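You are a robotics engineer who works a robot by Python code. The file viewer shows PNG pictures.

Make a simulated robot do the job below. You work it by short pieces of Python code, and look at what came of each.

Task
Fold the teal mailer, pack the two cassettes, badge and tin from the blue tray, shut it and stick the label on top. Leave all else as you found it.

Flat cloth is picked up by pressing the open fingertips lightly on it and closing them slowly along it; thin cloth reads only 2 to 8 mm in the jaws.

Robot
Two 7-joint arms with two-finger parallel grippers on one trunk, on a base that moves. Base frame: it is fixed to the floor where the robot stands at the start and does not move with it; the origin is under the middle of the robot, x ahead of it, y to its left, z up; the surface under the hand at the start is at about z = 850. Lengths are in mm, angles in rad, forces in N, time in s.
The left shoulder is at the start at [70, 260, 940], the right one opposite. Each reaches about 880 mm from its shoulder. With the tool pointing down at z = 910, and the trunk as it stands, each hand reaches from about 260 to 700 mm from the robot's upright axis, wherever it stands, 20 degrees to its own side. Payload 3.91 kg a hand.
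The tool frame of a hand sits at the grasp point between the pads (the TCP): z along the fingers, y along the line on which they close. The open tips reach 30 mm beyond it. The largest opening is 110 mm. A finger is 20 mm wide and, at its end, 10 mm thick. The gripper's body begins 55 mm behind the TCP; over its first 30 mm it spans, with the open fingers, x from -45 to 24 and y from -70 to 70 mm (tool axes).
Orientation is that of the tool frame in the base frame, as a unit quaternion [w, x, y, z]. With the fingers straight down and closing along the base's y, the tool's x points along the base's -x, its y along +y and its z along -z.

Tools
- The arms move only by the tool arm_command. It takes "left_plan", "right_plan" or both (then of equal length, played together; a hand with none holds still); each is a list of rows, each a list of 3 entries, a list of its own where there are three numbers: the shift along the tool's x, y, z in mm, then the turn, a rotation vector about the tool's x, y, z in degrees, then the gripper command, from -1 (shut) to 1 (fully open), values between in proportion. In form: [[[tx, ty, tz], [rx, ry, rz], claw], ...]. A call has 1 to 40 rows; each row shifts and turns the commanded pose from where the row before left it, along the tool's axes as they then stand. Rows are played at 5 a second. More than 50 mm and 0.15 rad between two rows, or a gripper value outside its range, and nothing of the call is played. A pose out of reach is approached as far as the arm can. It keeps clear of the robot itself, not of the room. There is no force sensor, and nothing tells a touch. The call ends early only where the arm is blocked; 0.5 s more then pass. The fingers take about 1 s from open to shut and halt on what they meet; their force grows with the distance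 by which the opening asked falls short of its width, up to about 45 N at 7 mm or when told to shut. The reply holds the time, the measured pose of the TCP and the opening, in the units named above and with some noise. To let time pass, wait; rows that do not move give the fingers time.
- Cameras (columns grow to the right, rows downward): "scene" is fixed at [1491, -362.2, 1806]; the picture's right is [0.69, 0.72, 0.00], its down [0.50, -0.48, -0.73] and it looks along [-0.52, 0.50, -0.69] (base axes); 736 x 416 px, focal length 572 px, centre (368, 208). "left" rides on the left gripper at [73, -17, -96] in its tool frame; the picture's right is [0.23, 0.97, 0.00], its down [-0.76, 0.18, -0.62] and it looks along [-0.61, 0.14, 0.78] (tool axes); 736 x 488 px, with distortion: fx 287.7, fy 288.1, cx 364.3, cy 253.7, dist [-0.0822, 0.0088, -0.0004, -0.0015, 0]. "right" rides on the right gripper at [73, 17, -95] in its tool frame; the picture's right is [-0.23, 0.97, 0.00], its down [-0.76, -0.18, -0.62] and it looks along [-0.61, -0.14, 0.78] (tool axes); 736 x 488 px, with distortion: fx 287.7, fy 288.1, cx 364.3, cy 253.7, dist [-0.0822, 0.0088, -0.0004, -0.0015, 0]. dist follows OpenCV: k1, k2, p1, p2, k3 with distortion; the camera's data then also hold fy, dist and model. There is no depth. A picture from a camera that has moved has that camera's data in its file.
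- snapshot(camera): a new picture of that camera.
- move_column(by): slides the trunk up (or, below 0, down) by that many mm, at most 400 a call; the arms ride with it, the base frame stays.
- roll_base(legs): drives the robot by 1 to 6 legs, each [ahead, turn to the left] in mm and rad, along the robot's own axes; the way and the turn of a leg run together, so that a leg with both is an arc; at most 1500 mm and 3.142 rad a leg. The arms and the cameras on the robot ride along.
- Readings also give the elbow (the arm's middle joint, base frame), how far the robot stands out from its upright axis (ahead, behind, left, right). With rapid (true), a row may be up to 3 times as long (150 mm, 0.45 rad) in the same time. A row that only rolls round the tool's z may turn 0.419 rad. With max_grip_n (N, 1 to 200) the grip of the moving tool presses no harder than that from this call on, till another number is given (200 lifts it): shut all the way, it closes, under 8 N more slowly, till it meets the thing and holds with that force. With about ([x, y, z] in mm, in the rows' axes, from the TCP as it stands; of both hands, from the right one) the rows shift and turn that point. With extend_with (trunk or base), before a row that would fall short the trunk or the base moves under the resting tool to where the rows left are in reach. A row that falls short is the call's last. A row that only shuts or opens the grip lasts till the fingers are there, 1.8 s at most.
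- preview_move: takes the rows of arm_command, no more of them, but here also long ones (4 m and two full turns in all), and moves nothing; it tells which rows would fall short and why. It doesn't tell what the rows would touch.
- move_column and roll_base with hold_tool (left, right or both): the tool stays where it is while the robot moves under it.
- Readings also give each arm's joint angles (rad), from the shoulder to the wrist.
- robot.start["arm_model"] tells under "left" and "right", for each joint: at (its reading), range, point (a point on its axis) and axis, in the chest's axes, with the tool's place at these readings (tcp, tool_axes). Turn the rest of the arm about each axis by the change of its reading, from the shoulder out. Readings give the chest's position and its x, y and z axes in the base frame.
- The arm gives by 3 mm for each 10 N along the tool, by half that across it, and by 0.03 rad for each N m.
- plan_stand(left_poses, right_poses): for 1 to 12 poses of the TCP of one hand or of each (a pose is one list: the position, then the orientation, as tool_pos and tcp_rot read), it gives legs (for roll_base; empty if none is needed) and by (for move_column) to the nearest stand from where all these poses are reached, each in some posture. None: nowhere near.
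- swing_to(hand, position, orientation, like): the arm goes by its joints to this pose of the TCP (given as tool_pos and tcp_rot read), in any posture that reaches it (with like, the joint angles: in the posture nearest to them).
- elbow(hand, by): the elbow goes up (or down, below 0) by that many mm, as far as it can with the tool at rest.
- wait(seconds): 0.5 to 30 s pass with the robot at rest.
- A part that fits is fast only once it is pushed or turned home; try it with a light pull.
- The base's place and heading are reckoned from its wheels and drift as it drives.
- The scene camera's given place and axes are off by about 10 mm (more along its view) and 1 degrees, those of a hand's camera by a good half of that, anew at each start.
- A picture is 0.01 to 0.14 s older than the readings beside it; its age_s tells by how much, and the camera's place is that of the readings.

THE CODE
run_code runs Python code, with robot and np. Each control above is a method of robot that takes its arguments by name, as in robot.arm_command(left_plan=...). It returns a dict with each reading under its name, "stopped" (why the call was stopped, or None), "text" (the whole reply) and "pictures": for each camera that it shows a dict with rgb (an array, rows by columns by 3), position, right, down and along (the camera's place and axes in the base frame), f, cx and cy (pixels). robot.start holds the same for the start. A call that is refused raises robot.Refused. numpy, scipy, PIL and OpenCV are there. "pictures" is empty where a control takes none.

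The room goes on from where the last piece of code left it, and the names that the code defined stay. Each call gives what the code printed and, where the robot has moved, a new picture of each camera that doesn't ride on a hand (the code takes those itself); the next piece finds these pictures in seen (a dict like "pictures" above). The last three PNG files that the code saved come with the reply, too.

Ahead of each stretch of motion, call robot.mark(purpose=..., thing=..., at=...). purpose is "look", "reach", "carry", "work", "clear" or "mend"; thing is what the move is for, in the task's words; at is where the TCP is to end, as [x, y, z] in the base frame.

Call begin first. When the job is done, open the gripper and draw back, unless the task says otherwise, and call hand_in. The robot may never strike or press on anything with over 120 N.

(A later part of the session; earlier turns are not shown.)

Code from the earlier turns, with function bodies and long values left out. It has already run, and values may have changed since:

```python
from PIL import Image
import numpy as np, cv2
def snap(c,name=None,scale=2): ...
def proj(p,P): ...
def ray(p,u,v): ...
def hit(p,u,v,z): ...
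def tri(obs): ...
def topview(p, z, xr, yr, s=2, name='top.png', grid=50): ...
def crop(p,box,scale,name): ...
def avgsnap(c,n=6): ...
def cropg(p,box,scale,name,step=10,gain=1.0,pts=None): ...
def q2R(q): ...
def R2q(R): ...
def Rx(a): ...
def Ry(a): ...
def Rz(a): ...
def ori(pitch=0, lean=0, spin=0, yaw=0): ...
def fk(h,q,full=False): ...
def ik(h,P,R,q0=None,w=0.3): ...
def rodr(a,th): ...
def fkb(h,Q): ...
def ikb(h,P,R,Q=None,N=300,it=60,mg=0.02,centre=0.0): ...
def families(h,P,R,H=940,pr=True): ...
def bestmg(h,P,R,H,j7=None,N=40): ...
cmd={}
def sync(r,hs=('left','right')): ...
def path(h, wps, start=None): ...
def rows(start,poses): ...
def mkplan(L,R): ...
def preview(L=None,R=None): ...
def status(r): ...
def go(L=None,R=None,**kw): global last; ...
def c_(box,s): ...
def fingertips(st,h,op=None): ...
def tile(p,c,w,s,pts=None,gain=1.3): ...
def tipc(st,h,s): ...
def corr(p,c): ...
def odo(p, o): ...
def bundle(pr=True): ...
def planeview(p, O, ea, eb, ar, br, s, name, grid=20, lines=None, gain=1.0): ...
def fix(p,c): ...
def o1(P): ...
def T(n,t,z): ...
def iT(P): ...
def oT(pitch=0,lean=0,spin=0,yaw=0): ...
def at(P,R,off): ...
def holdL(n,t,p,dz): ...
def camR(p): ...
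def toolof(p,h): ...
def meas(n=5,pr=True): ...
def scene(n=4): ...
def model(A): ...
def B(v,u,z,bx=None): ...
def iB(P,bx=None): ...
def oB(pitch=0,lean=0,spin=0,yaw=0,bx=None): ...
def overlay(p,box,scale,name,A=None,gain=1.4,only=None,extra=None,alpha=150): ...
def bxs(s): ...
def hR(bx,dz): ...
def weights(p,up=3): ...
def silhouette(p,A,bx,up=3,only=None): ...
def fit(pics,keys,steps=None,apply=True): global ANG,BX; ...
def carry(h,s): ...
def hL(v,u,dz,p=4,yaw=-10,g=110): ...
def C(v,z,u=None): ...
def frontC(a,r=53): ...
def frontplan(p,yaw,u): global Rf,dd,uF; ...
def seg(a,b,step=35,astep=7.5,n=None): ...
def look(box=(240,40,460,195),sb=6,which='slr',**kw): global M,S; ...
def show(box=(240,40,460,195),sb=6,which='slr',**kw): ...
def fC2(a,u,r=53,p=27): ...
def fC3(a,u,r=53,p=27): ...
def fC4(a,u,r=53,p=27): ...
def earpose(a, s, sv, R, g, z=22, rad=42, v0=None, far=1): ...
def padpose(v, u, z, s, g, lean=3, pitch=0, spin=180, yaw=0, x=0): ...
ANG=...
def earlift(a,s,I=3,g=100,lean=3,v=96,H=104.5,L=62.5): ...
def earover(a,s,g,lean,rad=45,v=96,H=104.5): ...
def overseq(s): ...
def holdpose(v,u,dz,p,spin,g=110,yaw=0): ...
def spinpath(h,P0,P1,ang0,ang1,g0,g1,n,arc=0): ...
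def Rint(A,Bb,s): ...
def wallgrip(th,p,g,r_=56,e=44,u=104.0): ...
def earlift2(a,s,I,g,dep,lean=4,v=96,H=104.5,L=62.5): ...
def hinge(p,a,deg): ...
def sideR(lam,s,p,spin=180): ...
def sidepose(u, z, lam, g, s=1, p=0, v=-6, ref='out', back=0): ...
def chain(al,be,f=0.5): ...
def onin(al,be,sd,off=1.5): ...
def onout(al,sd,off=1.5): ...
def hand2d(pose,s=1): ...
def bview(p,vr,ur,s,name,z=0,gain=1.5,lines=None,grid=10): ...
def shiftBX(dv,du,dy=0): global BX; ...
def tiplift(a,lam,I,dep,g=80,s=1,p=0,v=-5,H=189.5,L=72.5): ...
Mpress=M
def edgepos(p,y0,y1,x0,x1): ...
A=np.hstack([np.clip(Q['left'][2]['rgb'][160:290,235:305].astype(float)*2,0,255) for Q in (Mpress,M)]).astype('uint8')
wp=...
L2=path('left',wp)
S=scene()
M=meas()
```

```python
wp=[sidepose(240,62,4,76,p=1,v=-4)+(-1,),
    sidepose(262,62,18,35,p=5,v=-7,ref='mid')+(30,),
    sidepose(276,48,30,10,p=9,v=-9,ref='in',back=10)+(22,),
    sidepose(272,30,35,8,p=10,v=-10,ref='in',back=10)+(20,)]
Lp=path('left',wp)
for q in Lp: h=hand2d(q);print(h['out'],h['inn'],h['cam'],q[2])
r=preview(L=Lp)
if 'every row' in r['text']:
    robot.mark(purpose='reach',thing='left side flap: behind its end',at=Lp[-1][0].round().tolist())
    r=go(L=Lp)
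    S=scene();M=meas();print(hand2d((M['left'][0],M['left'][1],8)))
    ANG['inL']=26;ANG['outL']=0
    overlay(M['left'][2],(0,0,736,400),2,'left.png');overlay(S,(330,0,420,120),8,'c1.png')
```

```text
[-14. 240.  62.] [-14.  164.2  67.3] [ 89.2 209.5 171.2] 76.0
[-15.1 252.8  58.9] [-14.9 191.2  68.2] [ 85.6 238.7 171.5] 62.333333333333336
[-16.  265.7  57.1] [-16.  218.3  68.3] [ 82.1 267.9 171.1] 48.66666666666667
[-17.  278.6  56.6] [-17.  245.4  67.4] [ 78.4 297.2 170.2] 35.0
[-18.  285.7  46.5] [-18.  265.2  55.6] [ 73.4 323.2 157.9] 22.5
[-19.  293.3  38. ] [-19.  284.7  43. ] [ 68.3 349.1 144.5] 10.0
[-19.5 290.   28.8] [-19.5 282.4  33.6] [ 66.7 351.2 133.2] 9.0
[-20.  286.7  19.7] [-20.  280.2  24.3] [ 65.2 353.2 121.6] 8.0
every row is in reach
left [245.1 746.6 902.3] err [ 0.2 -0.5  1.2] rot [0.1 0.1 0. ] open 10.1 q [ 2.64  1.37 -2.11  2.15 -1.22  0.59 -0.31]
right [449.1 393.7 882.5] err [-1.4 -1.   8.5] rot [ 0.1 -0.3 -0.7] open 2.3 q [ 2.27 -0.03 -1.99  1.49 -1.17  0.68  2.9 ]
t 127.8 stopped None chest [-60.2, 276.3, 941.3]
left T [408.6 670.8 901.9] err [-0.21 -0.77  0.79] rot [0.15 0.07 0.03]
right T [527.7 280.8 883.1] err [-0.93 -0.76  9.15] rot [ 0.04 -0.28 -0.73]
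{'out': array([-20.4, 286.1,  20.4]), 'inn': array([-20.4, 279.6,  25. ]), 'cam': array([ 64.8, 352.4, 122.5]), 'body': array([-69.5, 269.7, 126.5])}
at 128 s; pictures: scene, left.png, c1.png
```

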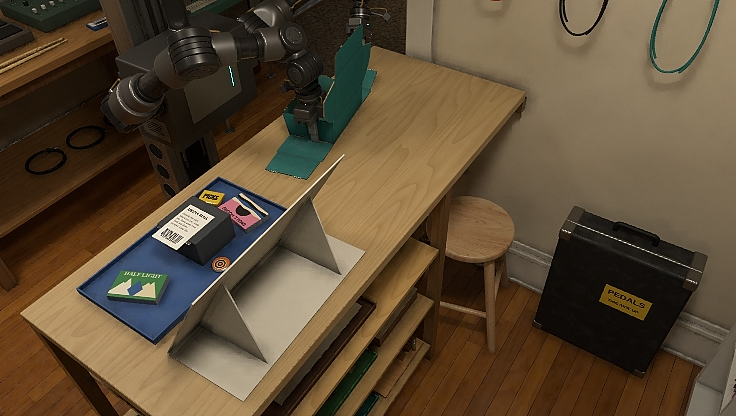

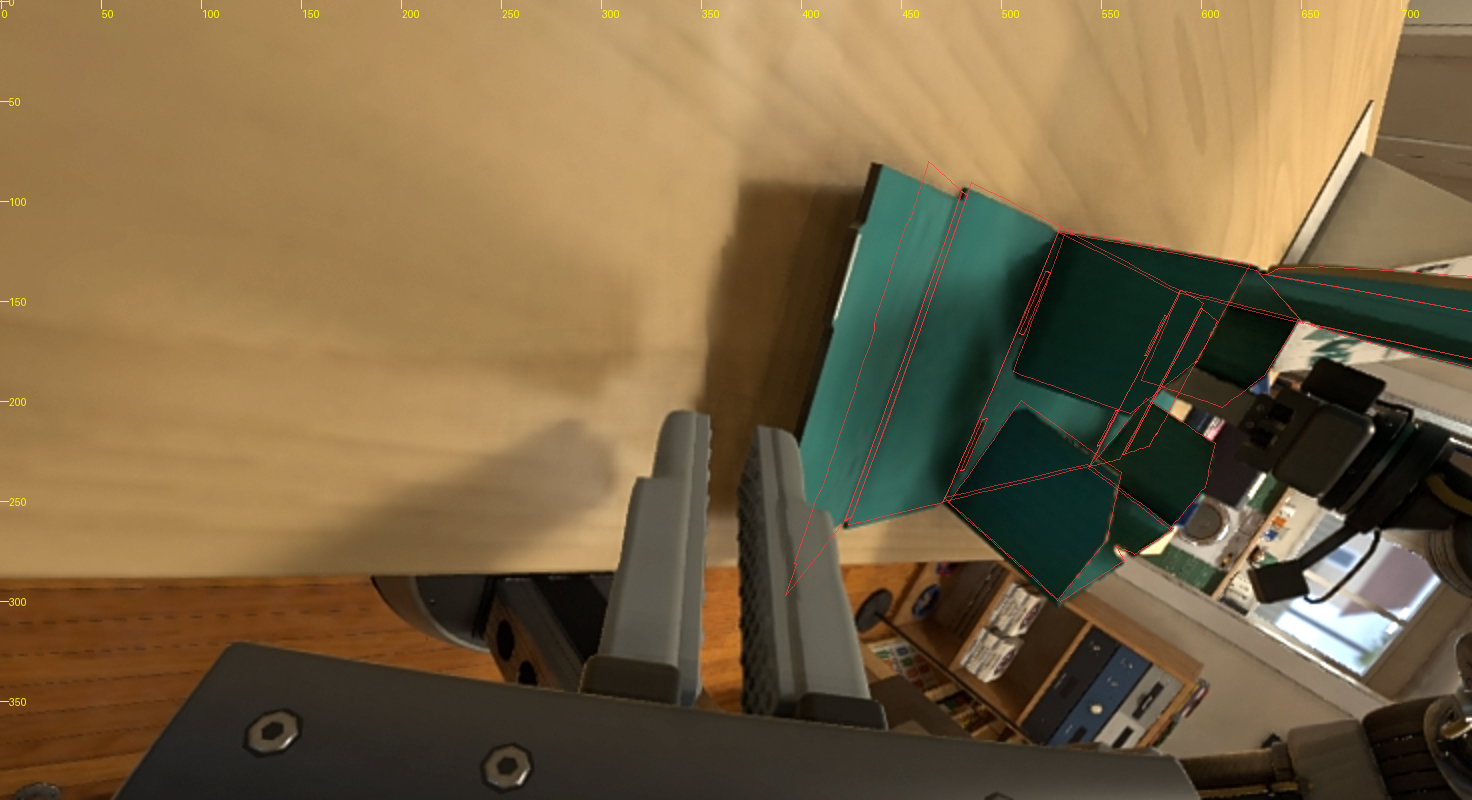

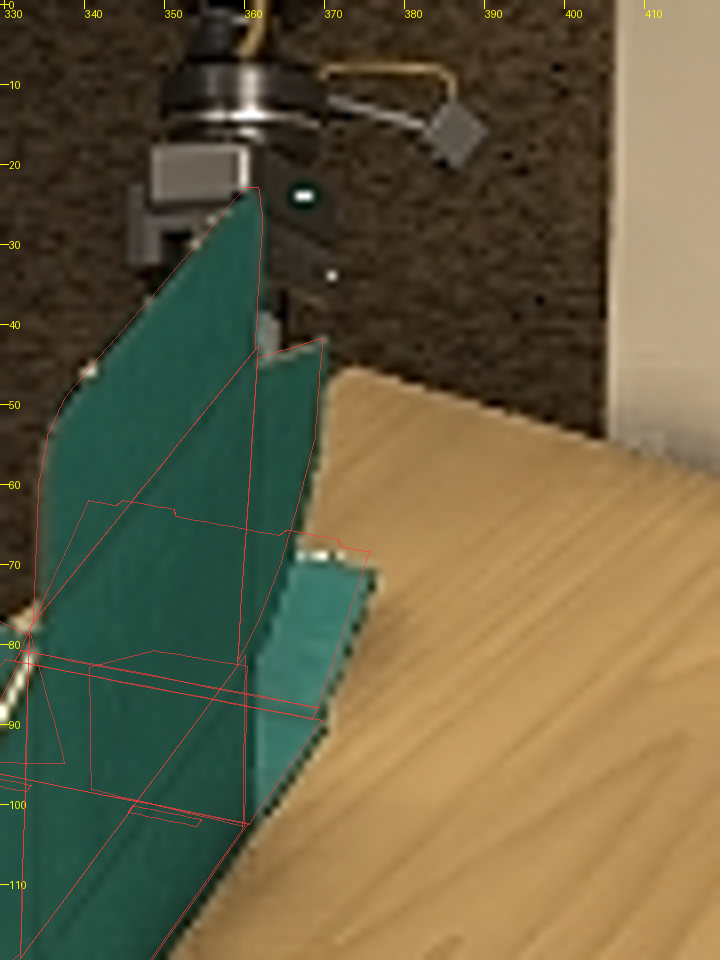

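```python
p=M['left'][2]
for a in (14,16,18,20,22):
    m=model({**ANG,'inL':a});print(a,proj(p,B(*m['inL'][10])).round(1),proj(S,B(*m['inL'][10])).round(1),m['inL'][10].round(1))
cropg(p,(400,60,520,180),8,'left.png',10,1.6)
```

```text
14 [[431.   73.4]] [[376.3  71.8]] [ 60.  259.4  18.3]
16 [[436.1  74.3]] [[376.3  71.2]] [ 60.  258.7  20.8]
18 [[441.4  75.4]] [[376.2  70.6]] [ 60.  257.9  23.3]
20 [[446.8  76.5]] [[376.1  70.1]] [ 60.  257.   25.8]
22 [[452.4  77.7]] [[375.9  69.5]] [ 60.  256.   28.3]
at 128 s; pictures: left.png
```

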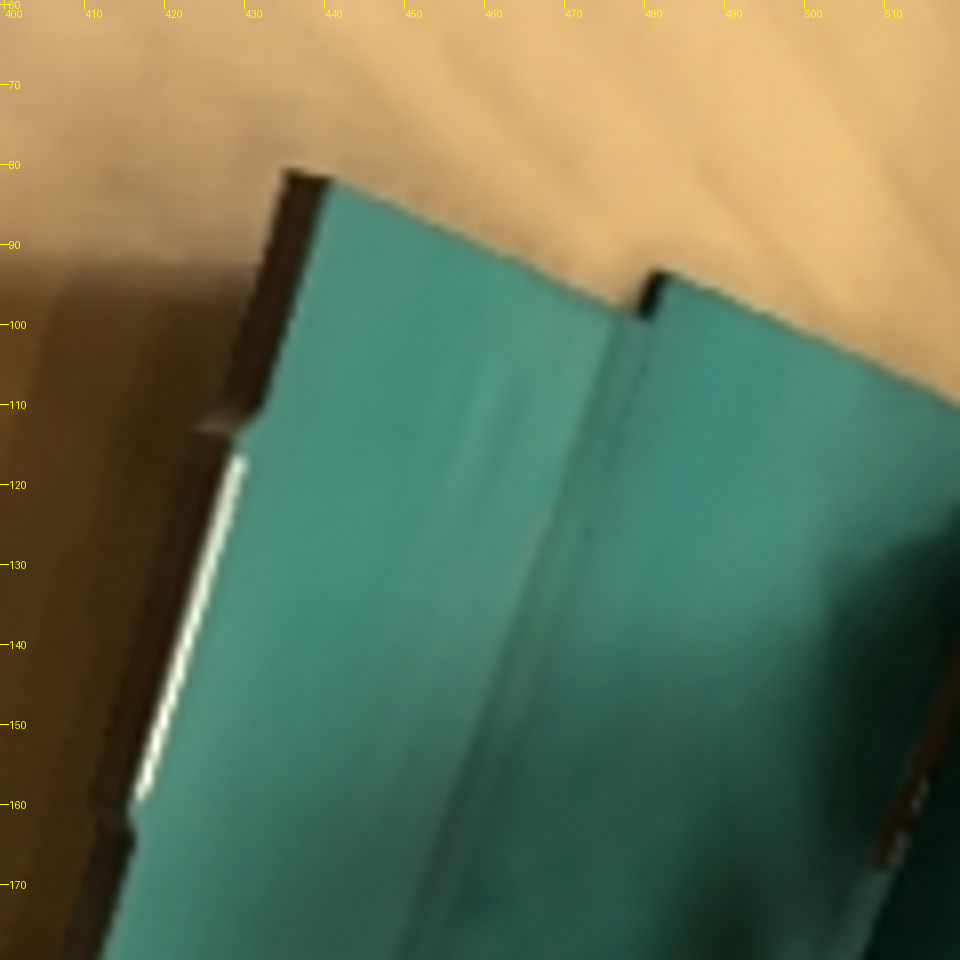

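```python
def backpush(al,be,dep,lam,g,s=1,p=10,v=-10):
    if al+be+lam<90: q=onin(al,be,72.5)-dep*np.array([np.sin(np.radians(lam)),np.cos(np.radians(lam))])
    else: q=onin(al,be,72.5-dep)
    return sidepose(q[0],q[1],lam,g,s,p,v,ref='in',back=10)
ANG['inL']=18
wp=[sidepose(266,15,30,0,p=10,v=-10,ref='in',back=10)+(-2,),sidepose(258,11.5,29,0,p=10,v=-10,ref='in',back=10)+(-1,)]
wp+=[backpush(*a,0)+(-n,) for a,n in [((0,19,11,29),1),((0,26,15,30),1),((3,33,19,32),1),((8,38,21,34),1),((13,43,22,35),1)]]
Lp=path('left',wp)
for q in Lp: h=hand2d(q);print(h['out'],h['inn'],q[2])
r=preview(L=Lp)
if 'every row' in r['text']:
    robot.mark(purpose='work',thing='left side flap: fold it up',at=Lp[-1][0].round().tolist())
    r=go(L=Lp)
    S=scene();M=meas();print(hand2d((M['left'][0],M['left'][1],0)))
    ANG['inL']=43;ANG['outL']=13
    overlay(M['left'][2],(0,0,736,400),2,'left.png');overlay(S,(330,0,420,120),8,'c1.png')
```

```text
[-20.  280.7  14.9] [-20.  277.4  17. ] 4.0
[-20.  274.7  10. ] [-20.  274.7  10. ] 0.0
[-20.  266.7   6.7] [-20.  266.7   6.7] 0.0
[-20.  261.9   7.3] [-20.  261.9   7.3] 0.0
[-20.  256.3  12.4] [-20.  256.3  12.4] 0.0
[-20.  247.   24.6] [-20.  247.   24.6] 0.0
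[-20.  236.   40.1] [-20.  236.   40.1] 0.0
[-20.  224.1  54.6] [-20.  224.1  54.6] 0.0
every row is in reach
left [271.1 693.3 934.4] err [ 0.5 -0.3  0.7] rot [ 0.2  0.1 -0.2] open 0.0 q [ 2.59  1.22 -2.02  2.19 -1.1   0.59 -0.09]
right [449.1 393.7 882.5] err [-1.4 -1.   8.5] rot [ 0.1 -0.3 -0.7] open 2.3 q [ 2.27 -0.03 -1.99  1.49 -1.17  0.68  2.9 ]
t 129.9 stopped None chest [-60.4, 276.5, 941.3]
left T [421.6 613.1 935.6] err [-0.08 -0.53  1.88] rot [ 0.28  0.05 -0.1 ]
right T [527.7 280.8 883.1] err [-0.92 -0.74  9.16] rot [ 0.04 -0.28 -0.71]
{'out': array([-20.2, 223.7,  56.4]), 'inn': array([-20.2, 223.7,  56.4]), 'cam': array([ 65.1, 292.8, 156.4]), 'body': array([-69.5, 210.5, 160. ])}
at 130 s; pictures: scene, left.png, c1.png
```

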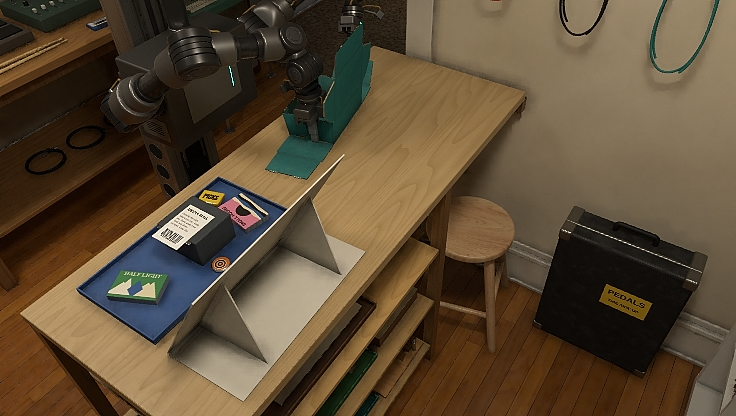

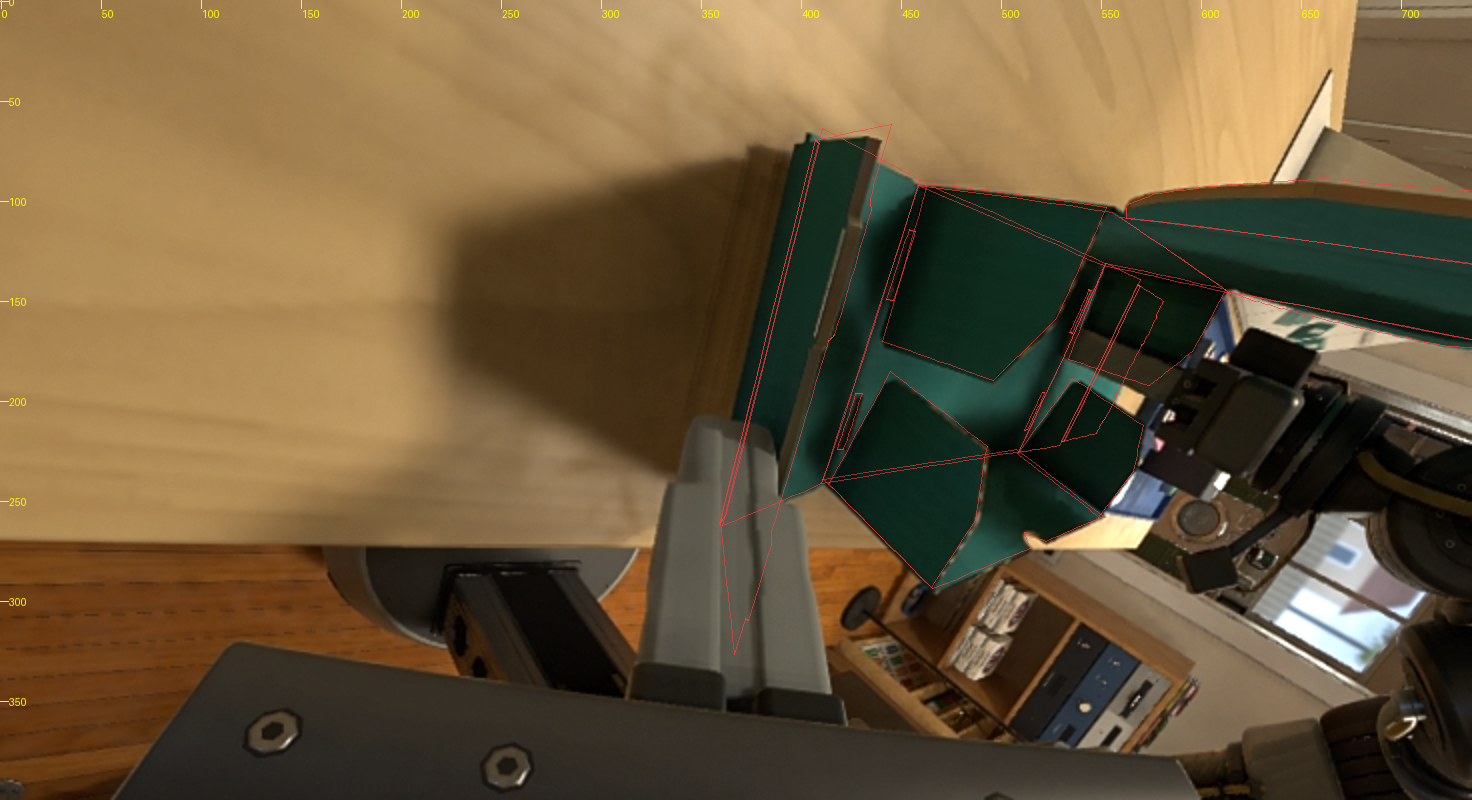

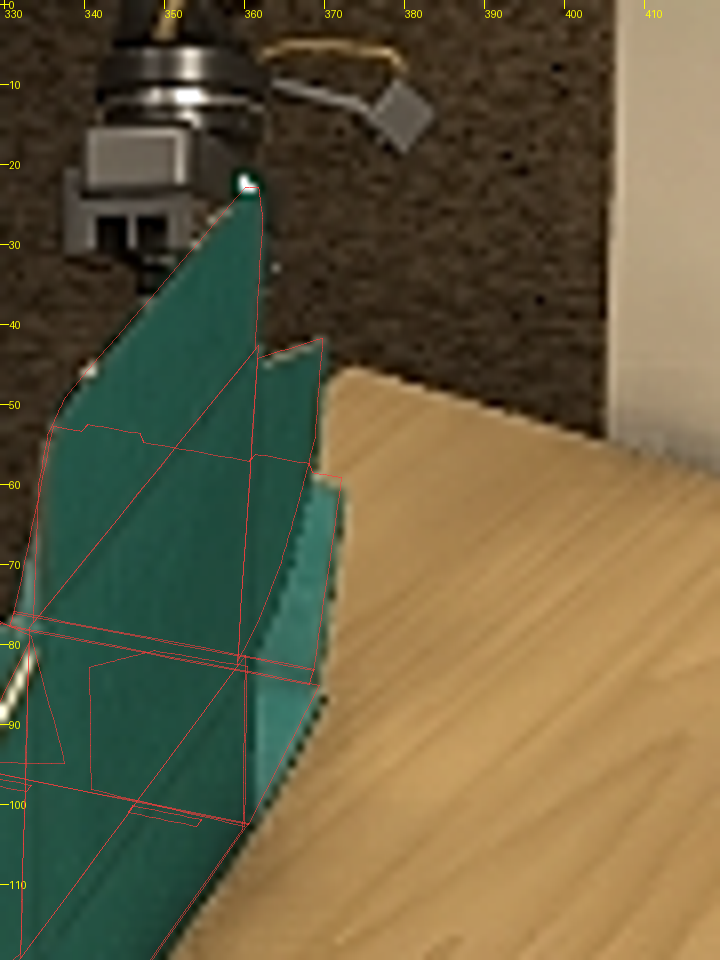

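```python
def corners(p,al,be,s=1):
    p0,p1,p2,da,dc=chain(al,be)
    o=[p1+k*np.array([da[1],-da[0]]) for k in (-1.5,1.5)];t=[p2+72.5*dc+k*np.array([dc[1],-dc[0]]) for k in(-1.5,1.5)]
    return proj(p,np.array([B(67,s*q[0],q[1]) for q in o]+[B(60,s*q[0],q[1]) for q in t]))
p=M['left'][2]
for al,be in [(13,43),(11,45),(9,48),(7,51)]: print(al,be,corners(p,al,be).round(1).tolist())
cropg(p,(380,45,480,125),10,'left.png',10,1.6,corners(p,10,46))
```

```text
13 43 [[410.7, 63.7], [406.4, 63.0], [445.3, 61.7], [437.1, 59.2]]
11 45 [[406.8, 63.1], [402.7, 62.5], [438.2, 60.6], [430.1, 58.2]]
9 48 [[403.2, 62.6], [399.2, 62.0], [434.9, 60.7], [427.0, 58.3]]
7 51 [[399.6, 62.1], [395.8, 61.6], [431.9, 60.9], [424.0, 58.5]]
at 130 s; pictures: left.png
```

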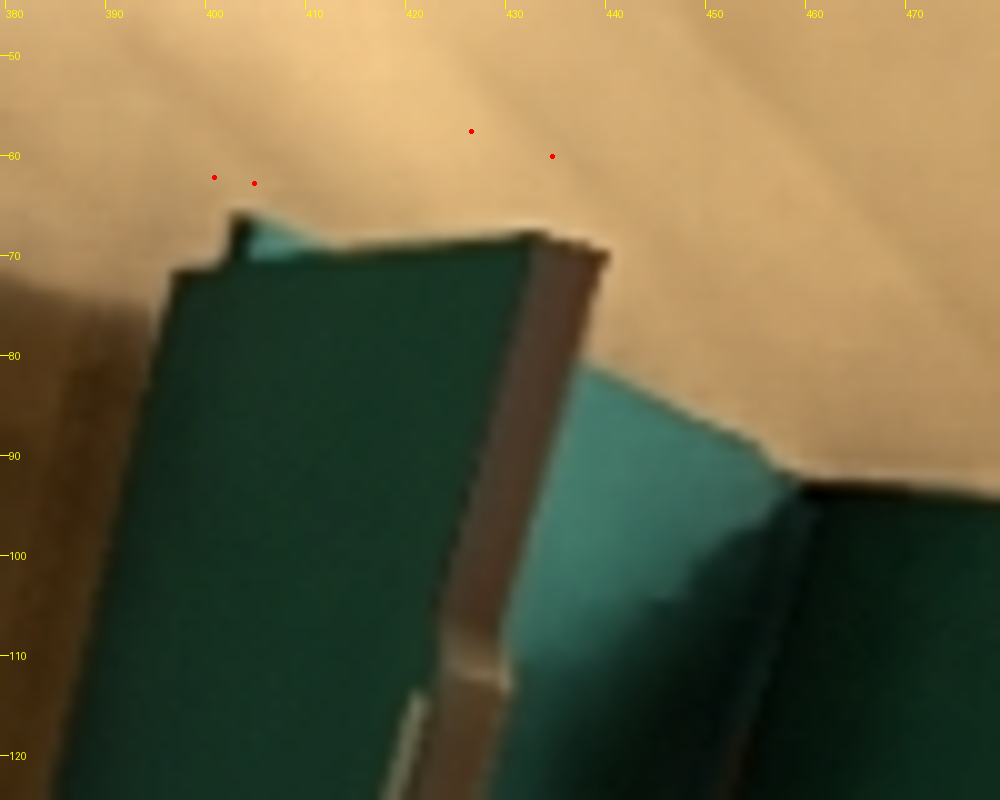

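```python
def bp(al,be,sd,lam,g,s=1,p=10,v=-10,back=10):
    q=onin(al,be,sd);return sidepose(q[0],q[1],lam,g,s,p,v,ref='in',back=back)
wp=[bp(0,63,52,42,0)+(-1,),bp(0,63,38,45,0)+(-1,),bp(1,61,27,45,0)+(-1,)]
wp+=[bp(a,b,27,45,0)+(-1,) for a,b in [(7,59),(15,57),(24,56),(33,56),(42,57),(50,60)]]
Lp=path('left',wp)
for q in Lp: h=hand2d(q);print(h['out'],h['cam'],h['body'])
r=preview(L=Lp)
if 'every row' in r['text']:
    robot.mark(purpose='work',thing='left side flap: fold it up',at=Lp[-1][0].round().tolist())
    r=go(L=Lp)
    S=scene();M=meas();print(hand2d((M['left'][0],M['left'][1],0)))
    ANG['inL']=60;ANG['outL']=50
    overlay(M['left'][2],(0,0,736,400),2,'left.png');overlay(S,(290,0,420,120),8,'c1.png')
```

```text
[-20.  220.9  40.9] [ 65.2 302.3 131.3] [-69.2 220.8 145.4]
[-20.  214.2  28. ] [ 65.2 300.2 114. ] [-69.2 219.6 132.4]
[-20.  209.6  19.3] [ 65.2 295.6 105.3] [-69.2 215.  123.7]
[-20.  207.1  28.6] [ 65.2 293.1 114.6] [-69.2 212.5 133. ]
[-20.  202.   40.8] [ 65.2 288.  126.8] [-69.2 207.4 145.2]
[-20.  193.7  53.8] [ 65.2 279.7 139.8] [-69.2 199.1 158.2]
[-20.  182.9  65.5] [ 65.2 268.9 151.5] [-69.2 188.3 169.9]
[-20.  170.   75.3] [ 65.2 256.  161.3] [-69.2 175.4 179.7]
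[-20.  156.2  81.9] [ 65.2 242.2 167.9] [-69.2 161.6 186.3]
every row is in reach
left [298.2 637.4 960.4] err [0.  1.2 2.8] rot [ 0.1  0.  -0.1] open 0.0 q [ 2.51  1.18 -1.97  2.22 -0.84  0.52  0.12]
right [449.1 393.9 882.5] err [-1.4 -0.8  8.5] rot [-0.  -0.3 -0.6] open 2.3 q [ 2.27 -0.03 -2.    1.49 -1.17  0.68  2.89]
t 132.0 stopped None chest [-60.3, 276.4, 940.9]
left T [436.  551.1 960.6] err [ 0.56 -0.32  3.  ] rot [ 0.    0.01 -0.16]
right T [526.7 280.8 882.8] err [-1.91 -0.73  8.79] rot [ 0.18 -0.3  -0.59]
{'out': array([-19.6, 155.8,  84.9]), 'inn': array([-19.6, 155.8,  84.9]), 'cam': array([ 65.8, 241.6, 170.9]), 'body': array([-68.8, 161.3, 189.3])}
at 132 s; pictures: scene, left.png, c1.png
```

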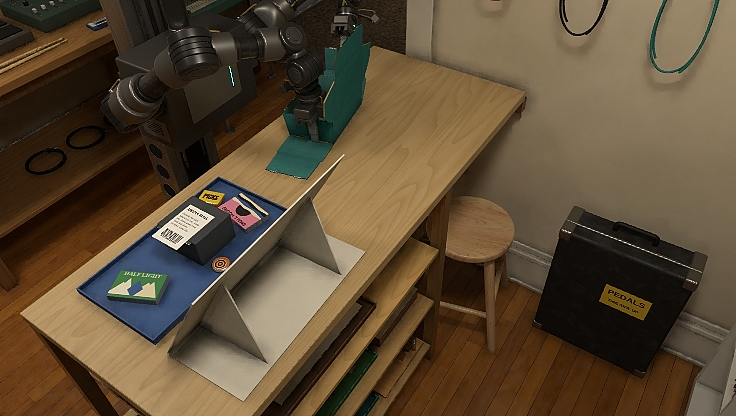

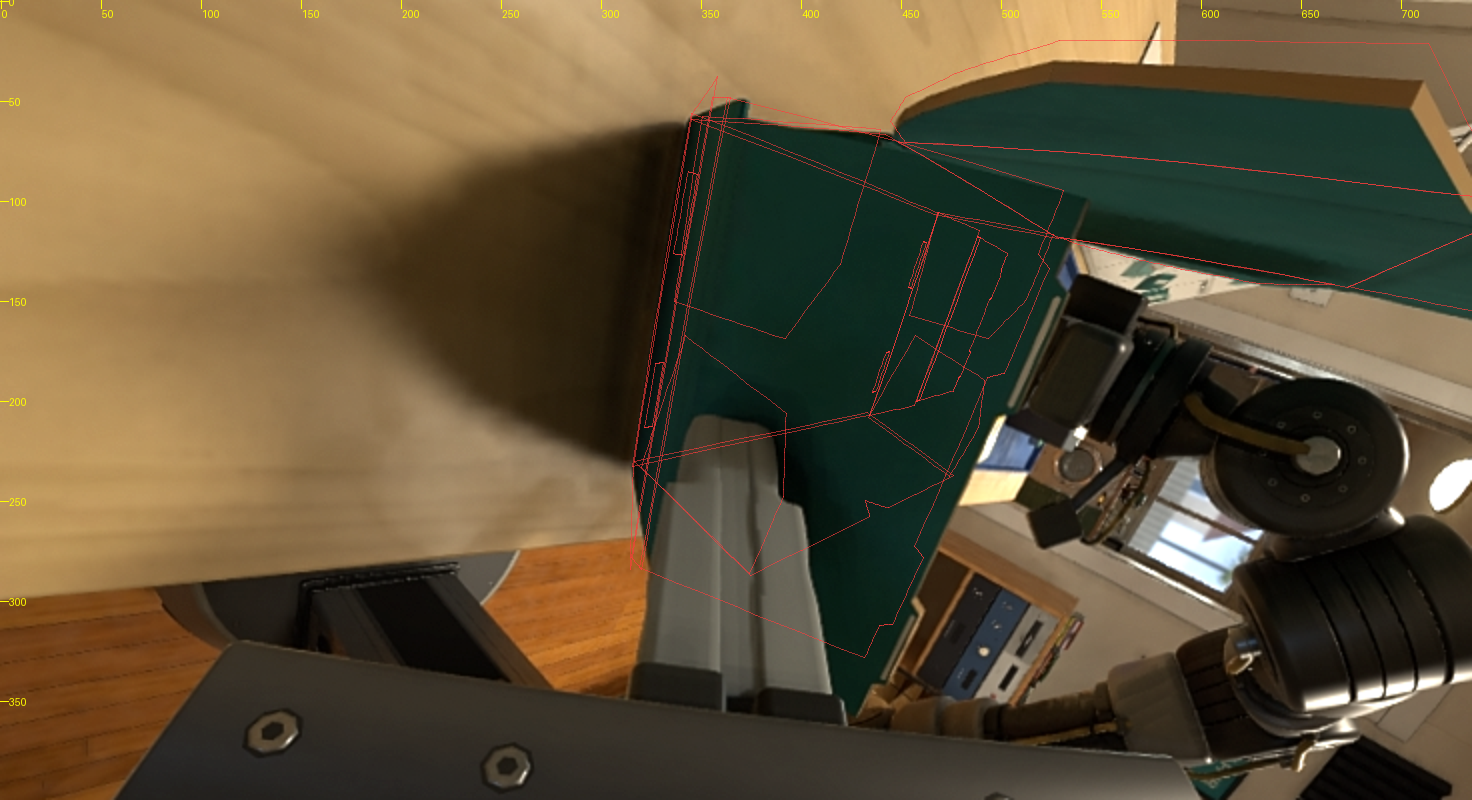

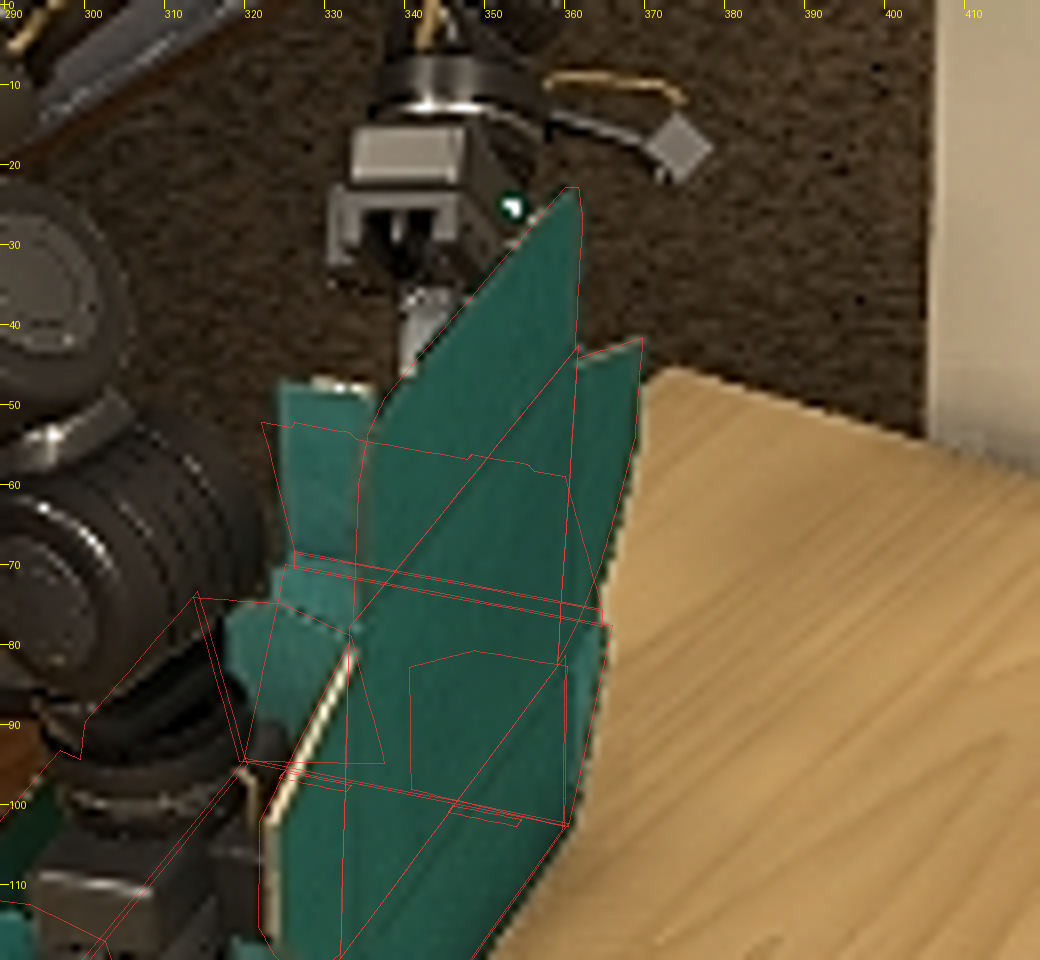

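```python
p=M['left'][2]
for al,be in [(50,60),(53,50),(55,45),(57,42)]:
    m=model({**ANG,'outL':al,'inL':be});print(al,be,corners(p,al,be).round(1).tolist(),proj(S,np.array([B(*m['inL'][1]),B(*m['outL'][1])])).round(1).tolist(),onin(al,be,25).round(1))
print(iB(M['left'][0]+M['left'][1]@np.array([-10,10,30])))
ANG['inL']=45;ANG['outL']=55
overlay(p,(280,20,600,380),3,'left.png',gain=2.5,only=['inL','outL','stripL','dustL']);overlay(S,(300,30,380,110),10,'c1.png',only=['inL','outL','stripL','dustL'])
```

```text
50 60 [[358.4, 38.0], [351.8, 36.1], [531.3, 94.9], [532.4, 93.9]] [[322.2, 52.3], [325.2, 70.0]] [149.8  87.1]
53 50 [[367.0, 40.5], [360.5, 38.6], [542.0, 94.8], [542.4, 93.5]] [[322.9, 49.8], [324.7, 69.8]] [149.9  90.3]
55 45 [[372.6, 42.2], [366.2, 40.3], [547.9, 95.3], [548.0, 93.9]] [[323.0, 48.8], [324.4, 69.7]] [149.1  92. ]
57 42 [[378.1, 43.9], [371.9, 42.0], [553.3, 97.0], [553.4, 95.6]] [[322.9, 48.5], [324.0, 69.7]] [147.3  93.5]
[-19.60491747 148.74160961  91.99992772]
at 132 s; pictures: left.png, c1.png
```

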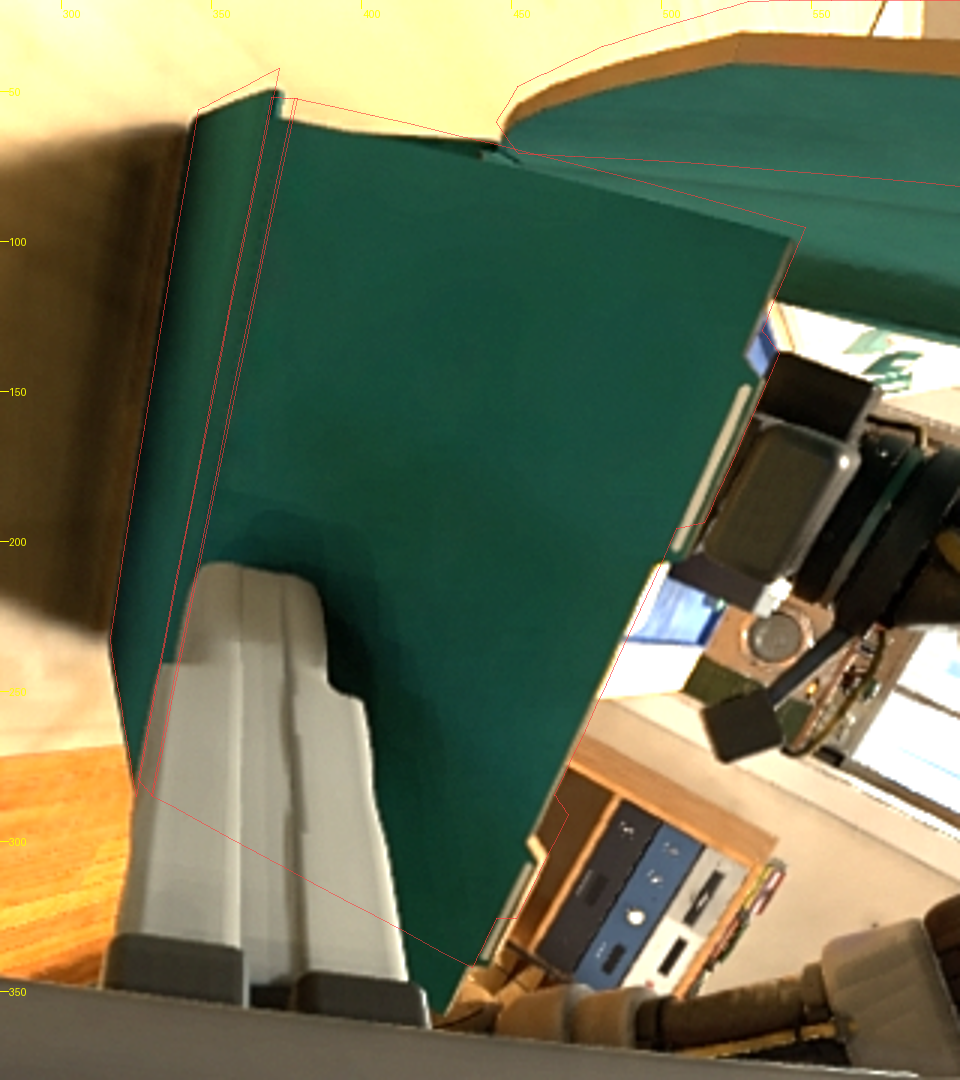

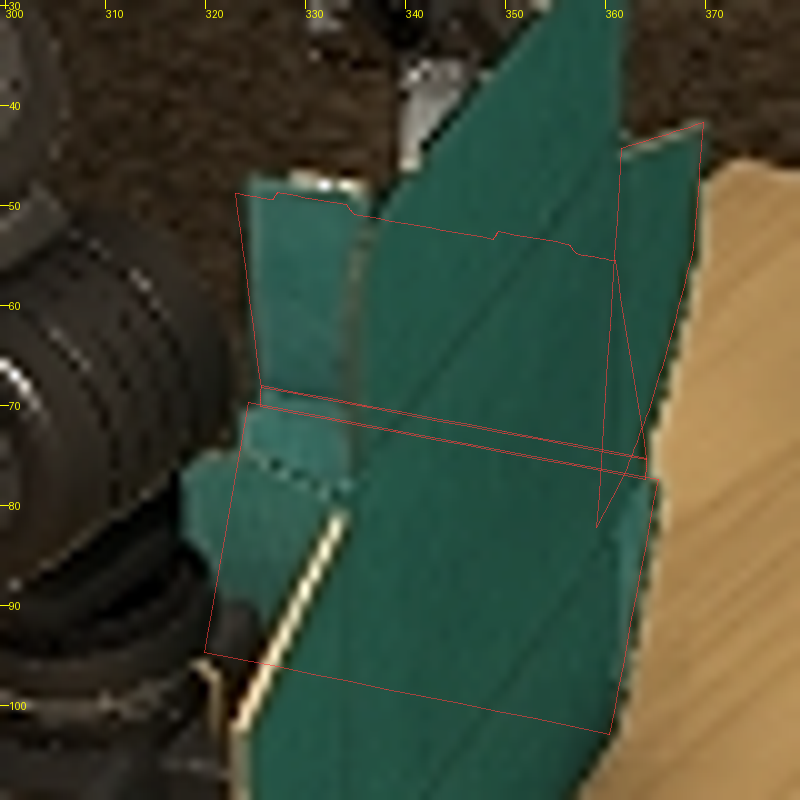

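```python
kw=dict(p=12,v=-12)
spec=[(62,47,25,45,8,10),(68,50,25,45,20,10),(73,53,26,45,33,10),(78,57,17,45,45,0),(82,63,20,44,45,0),(85,71,25,41,45,0),(86.5,79,30,37,45,0)]
wp=[bp(a,b,sd,l,g,back=bk,**kw)+(-1,) for a,b,sd,l,g,bk in spec]
Lp=path('left',wp)
for q,sp in zip(Lp,spec):
    h=hand2d(q);o=h['out'][1:]-[107,-1.5];a=np.radians(sp[0])
    print(h['out'],h['inn'],'outer finger: along',round(o@[np.cos(a),np.sin(a)],1),'gap',round(o@[np.sin(a),-np.cos(a)]-1.5,1),h['cam'])
r=preview(L=Lp)
if 'every row' in r['text']:
    robot.mark(purpose='work',thing='left side flap: outer wall up, inner wall over the ears',at=Lp[-1][0].round().tolist())
    r=go(L=Lp)
    S=scene();M=meas();print(hand2d((M['left'][0],M['left'][1],45)))
    ANG['inL']=79;ANG['outL']=86.5
    show(box=(270,0,400,150),sb=7)
```

```text
[-22.  149.2  83.5] [-22.  143.5  89.1] outer finger: along 94.9 gap -4.1 [ 58.9 234.4 174.4]
[-22.  145.9  77. ] [-22.  131.8  91.2] outer finger: along 87.4 gap 5.2 [ 58.9 226.9 172.2]
[-22.  144.5  69.1] [-22.  121.1  92.4] outer finger: along 78.5 gap 13.7 [ 58.9 220.9 168.8]
[-22.  141.8  60.3] [-22.  110.   92.2] outer finger: along 67.7 gap 19.7 [ 58.9 214.  164.3]
[-22.  131.8  61.2] [-22.   99.5  92.4] outer finger: along 65.5 gap 14.3 [ 58.9 202.2 166.4]
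[-22.  122.1  61.8] [-22.   88.1  91.4] outer finger: along 64.4 gap 8.0 [ 58.9 186.8 170.6]
[-22.  115.1  61.5] [-22.   79.2  88.6] outer finger: along 63.4 gap 2.7 [ 58.9 172.1 174.5]
every row is in reach
left [322.5 577.7 955.8] err [ 0.2 -1.   2.2] rot [ 0.1 -0.2  0.3] open 44.7 q [ 2.5   0.93 -1.95  2.25 -0.83  0.39  0.3 ]
right [449.1 393.9 882.5] err [-1.4 -0.8  8.5] rot [-0.  -0.3 -0.6] open 2.3 q [ 2.27 -0.03 -2.    1.49 -1.17  0.68  2.89]
t 133.8 stopped None chest [-60.4, 276.7, 939.2]
left T [445.3 490.2 955.7] err [-0.56  0.27  2.06] rot [-0.05 -0.09  0.17]
right T [526.8 280.8 882.8] err [-1.84 -0.73  8.86] rot [ 0.16 -0.28 -0.56]
{'out': array([-22.4, 115.4,  63.6]), 'inn': array([-22.4,  79.5,  90.7]), 'cam': array([ 58.1, 172.8, 176.6]), 'body': array([-74.4,  87.2, 179.8])}
at 134 s; pictures: scene, c1.png, left.png, right.png
```

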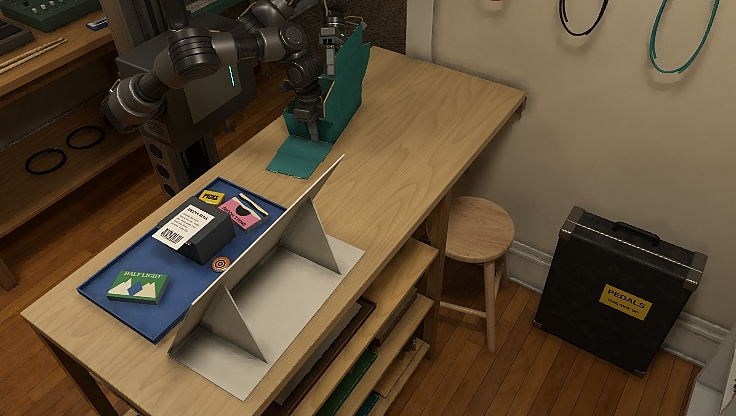

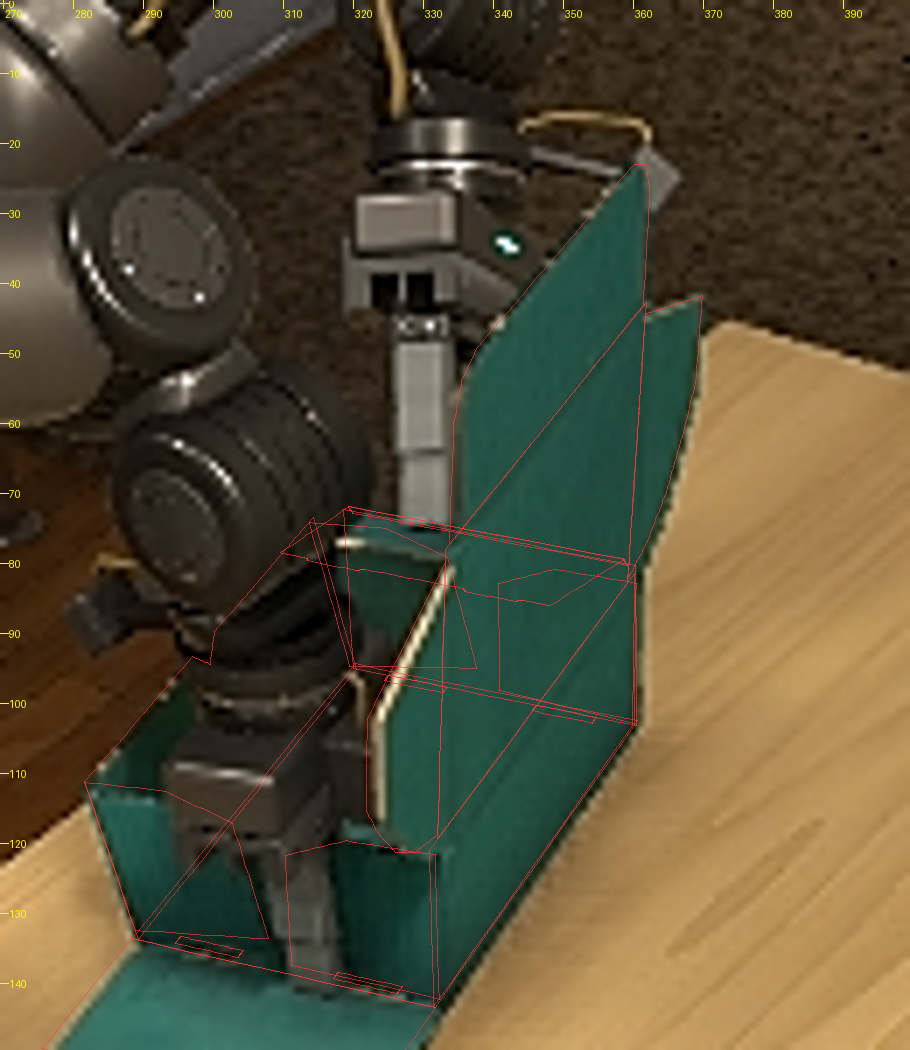

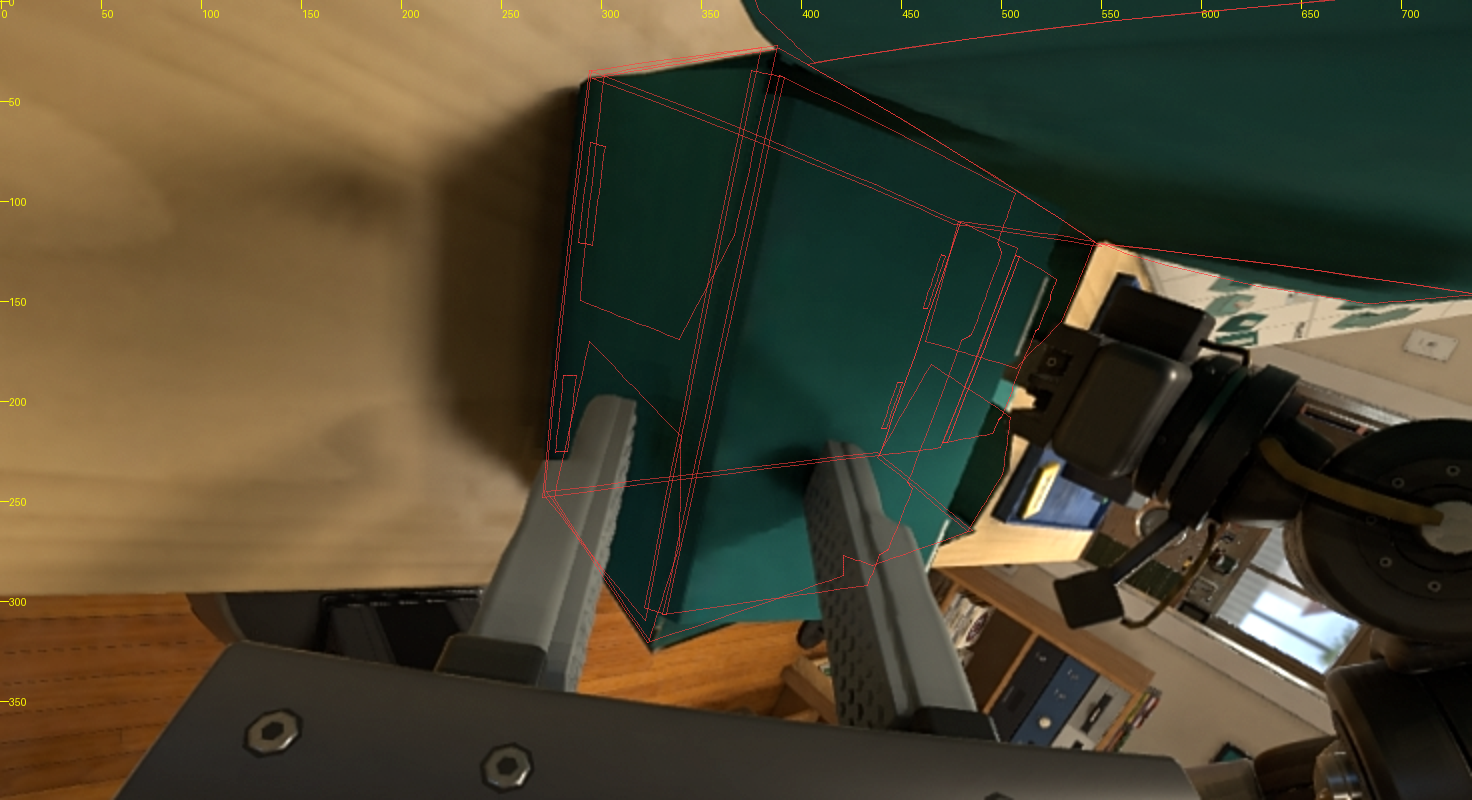

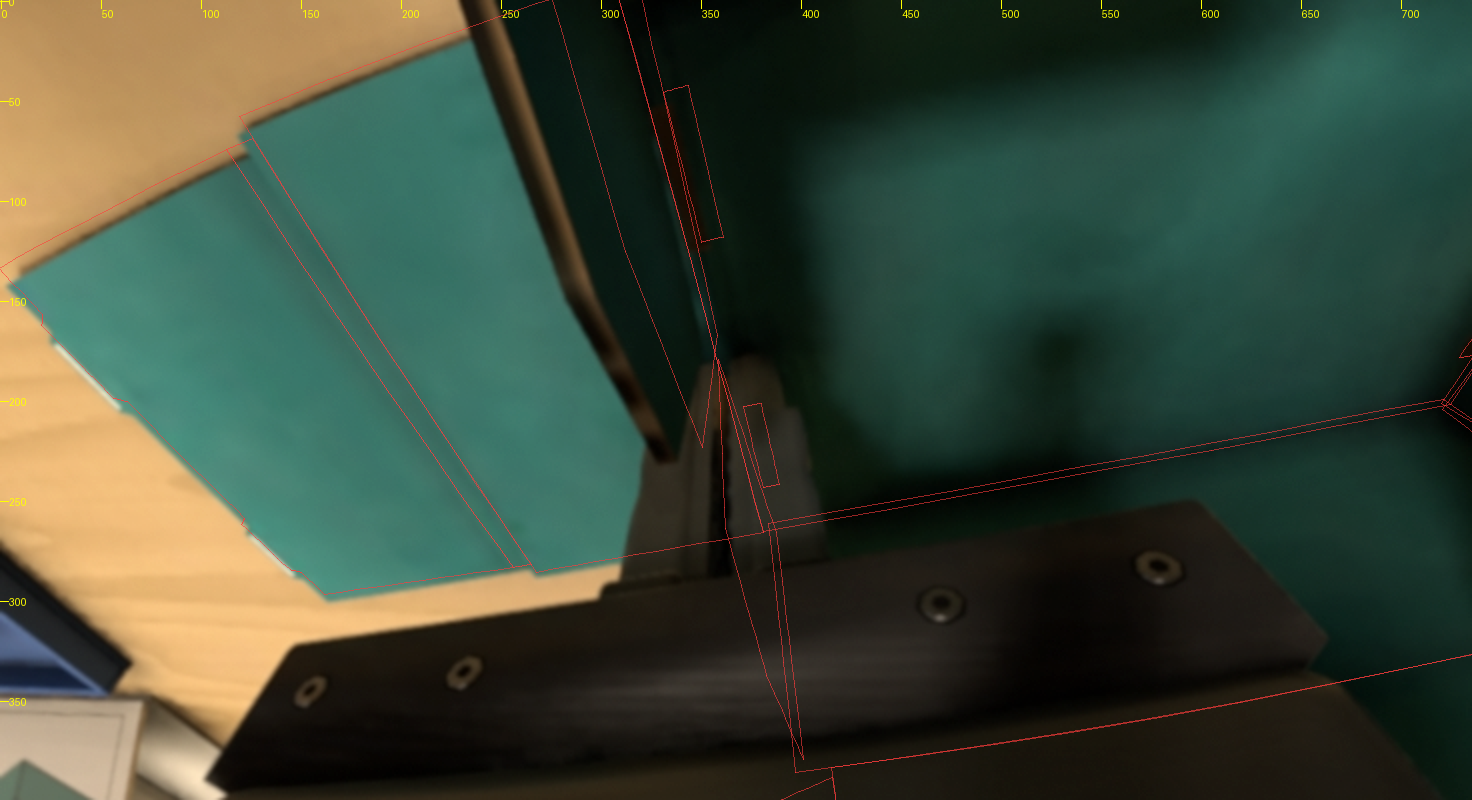

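```python
spec=[(113.5,56,33,45),(112.5,50,28,45),(112,43,23,45),(111.5,36,18,45),(111,29,13,45),(111,24,9,40),(111,20,6,34),(111,17,3,28)]
Lp=path('left',[sidepose(*a,**kw)+(-1,) for a in spec])
r=preview(L=Lp)
if 'every row' in r['text']:
    robot.mark(purpose='work',thing='left side flap: inner wall down into the box',at=Lp[-1][0].round().tolist())
    r=go(L=Lp);print(r['text'][:200])
    S=scene();M=meas();print(hand2d((M['left'][0],M['left'][1],28)))
    ANG['inL']=164;ANG['outL']=88
    show(box=(270,0,400,150),sb=7,which='sl',gain=2.0)
```

```text
every row is in reach
left [330.9 559.2 913.1] err [ 1.  -3.8 10.5] rot [-0.3 -0.8  0.1] open 27.1 q [ 2.52  0.46 -2.03  2.16 -1.1   0.47  0.3 ]
right [449.1 393.9 882.5] err [-1.4 -0.8  8.5] rot [-0.  -0.3 -0.6] open 2.3 q [ 2.27 -0.03 -2.    1.49 -1.17  0.68  2.89]
t 136.0 stopped None chest [-60.9, 274.2, 941.8]
t: 136.0
left_tool_pos: [330.9, 559.2, 913.1]
left_tcp_rot: [0.006, 0.968, 0.224, 0.114]
left_opening: 27.1
left_joint angles: [2.52, 0.457, -2.032, 2.157, -1.1, 0.471, 0.305]
left_elbow: [118.3, 740.
left T [449.5 470.  914. ] err [-0.08 -2.98 11.38] rot [-0.46 -0.66  0.19]
right T [526.7 280.8 882.8] err [-1.91 -0.75  8.81] rot [ 0.22 -0.31 -0.58]
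{'out': array([-22.5, 107.8,  28.2]), 'inn': array([-22.4,  79.8,  30. ]), 'cam': array([ 57.3, 101.9, 154.1]), 'body': array([-74.9,  28.5, 108.7])}
at 136 s; pictures: scene, c1.png, left.png
```

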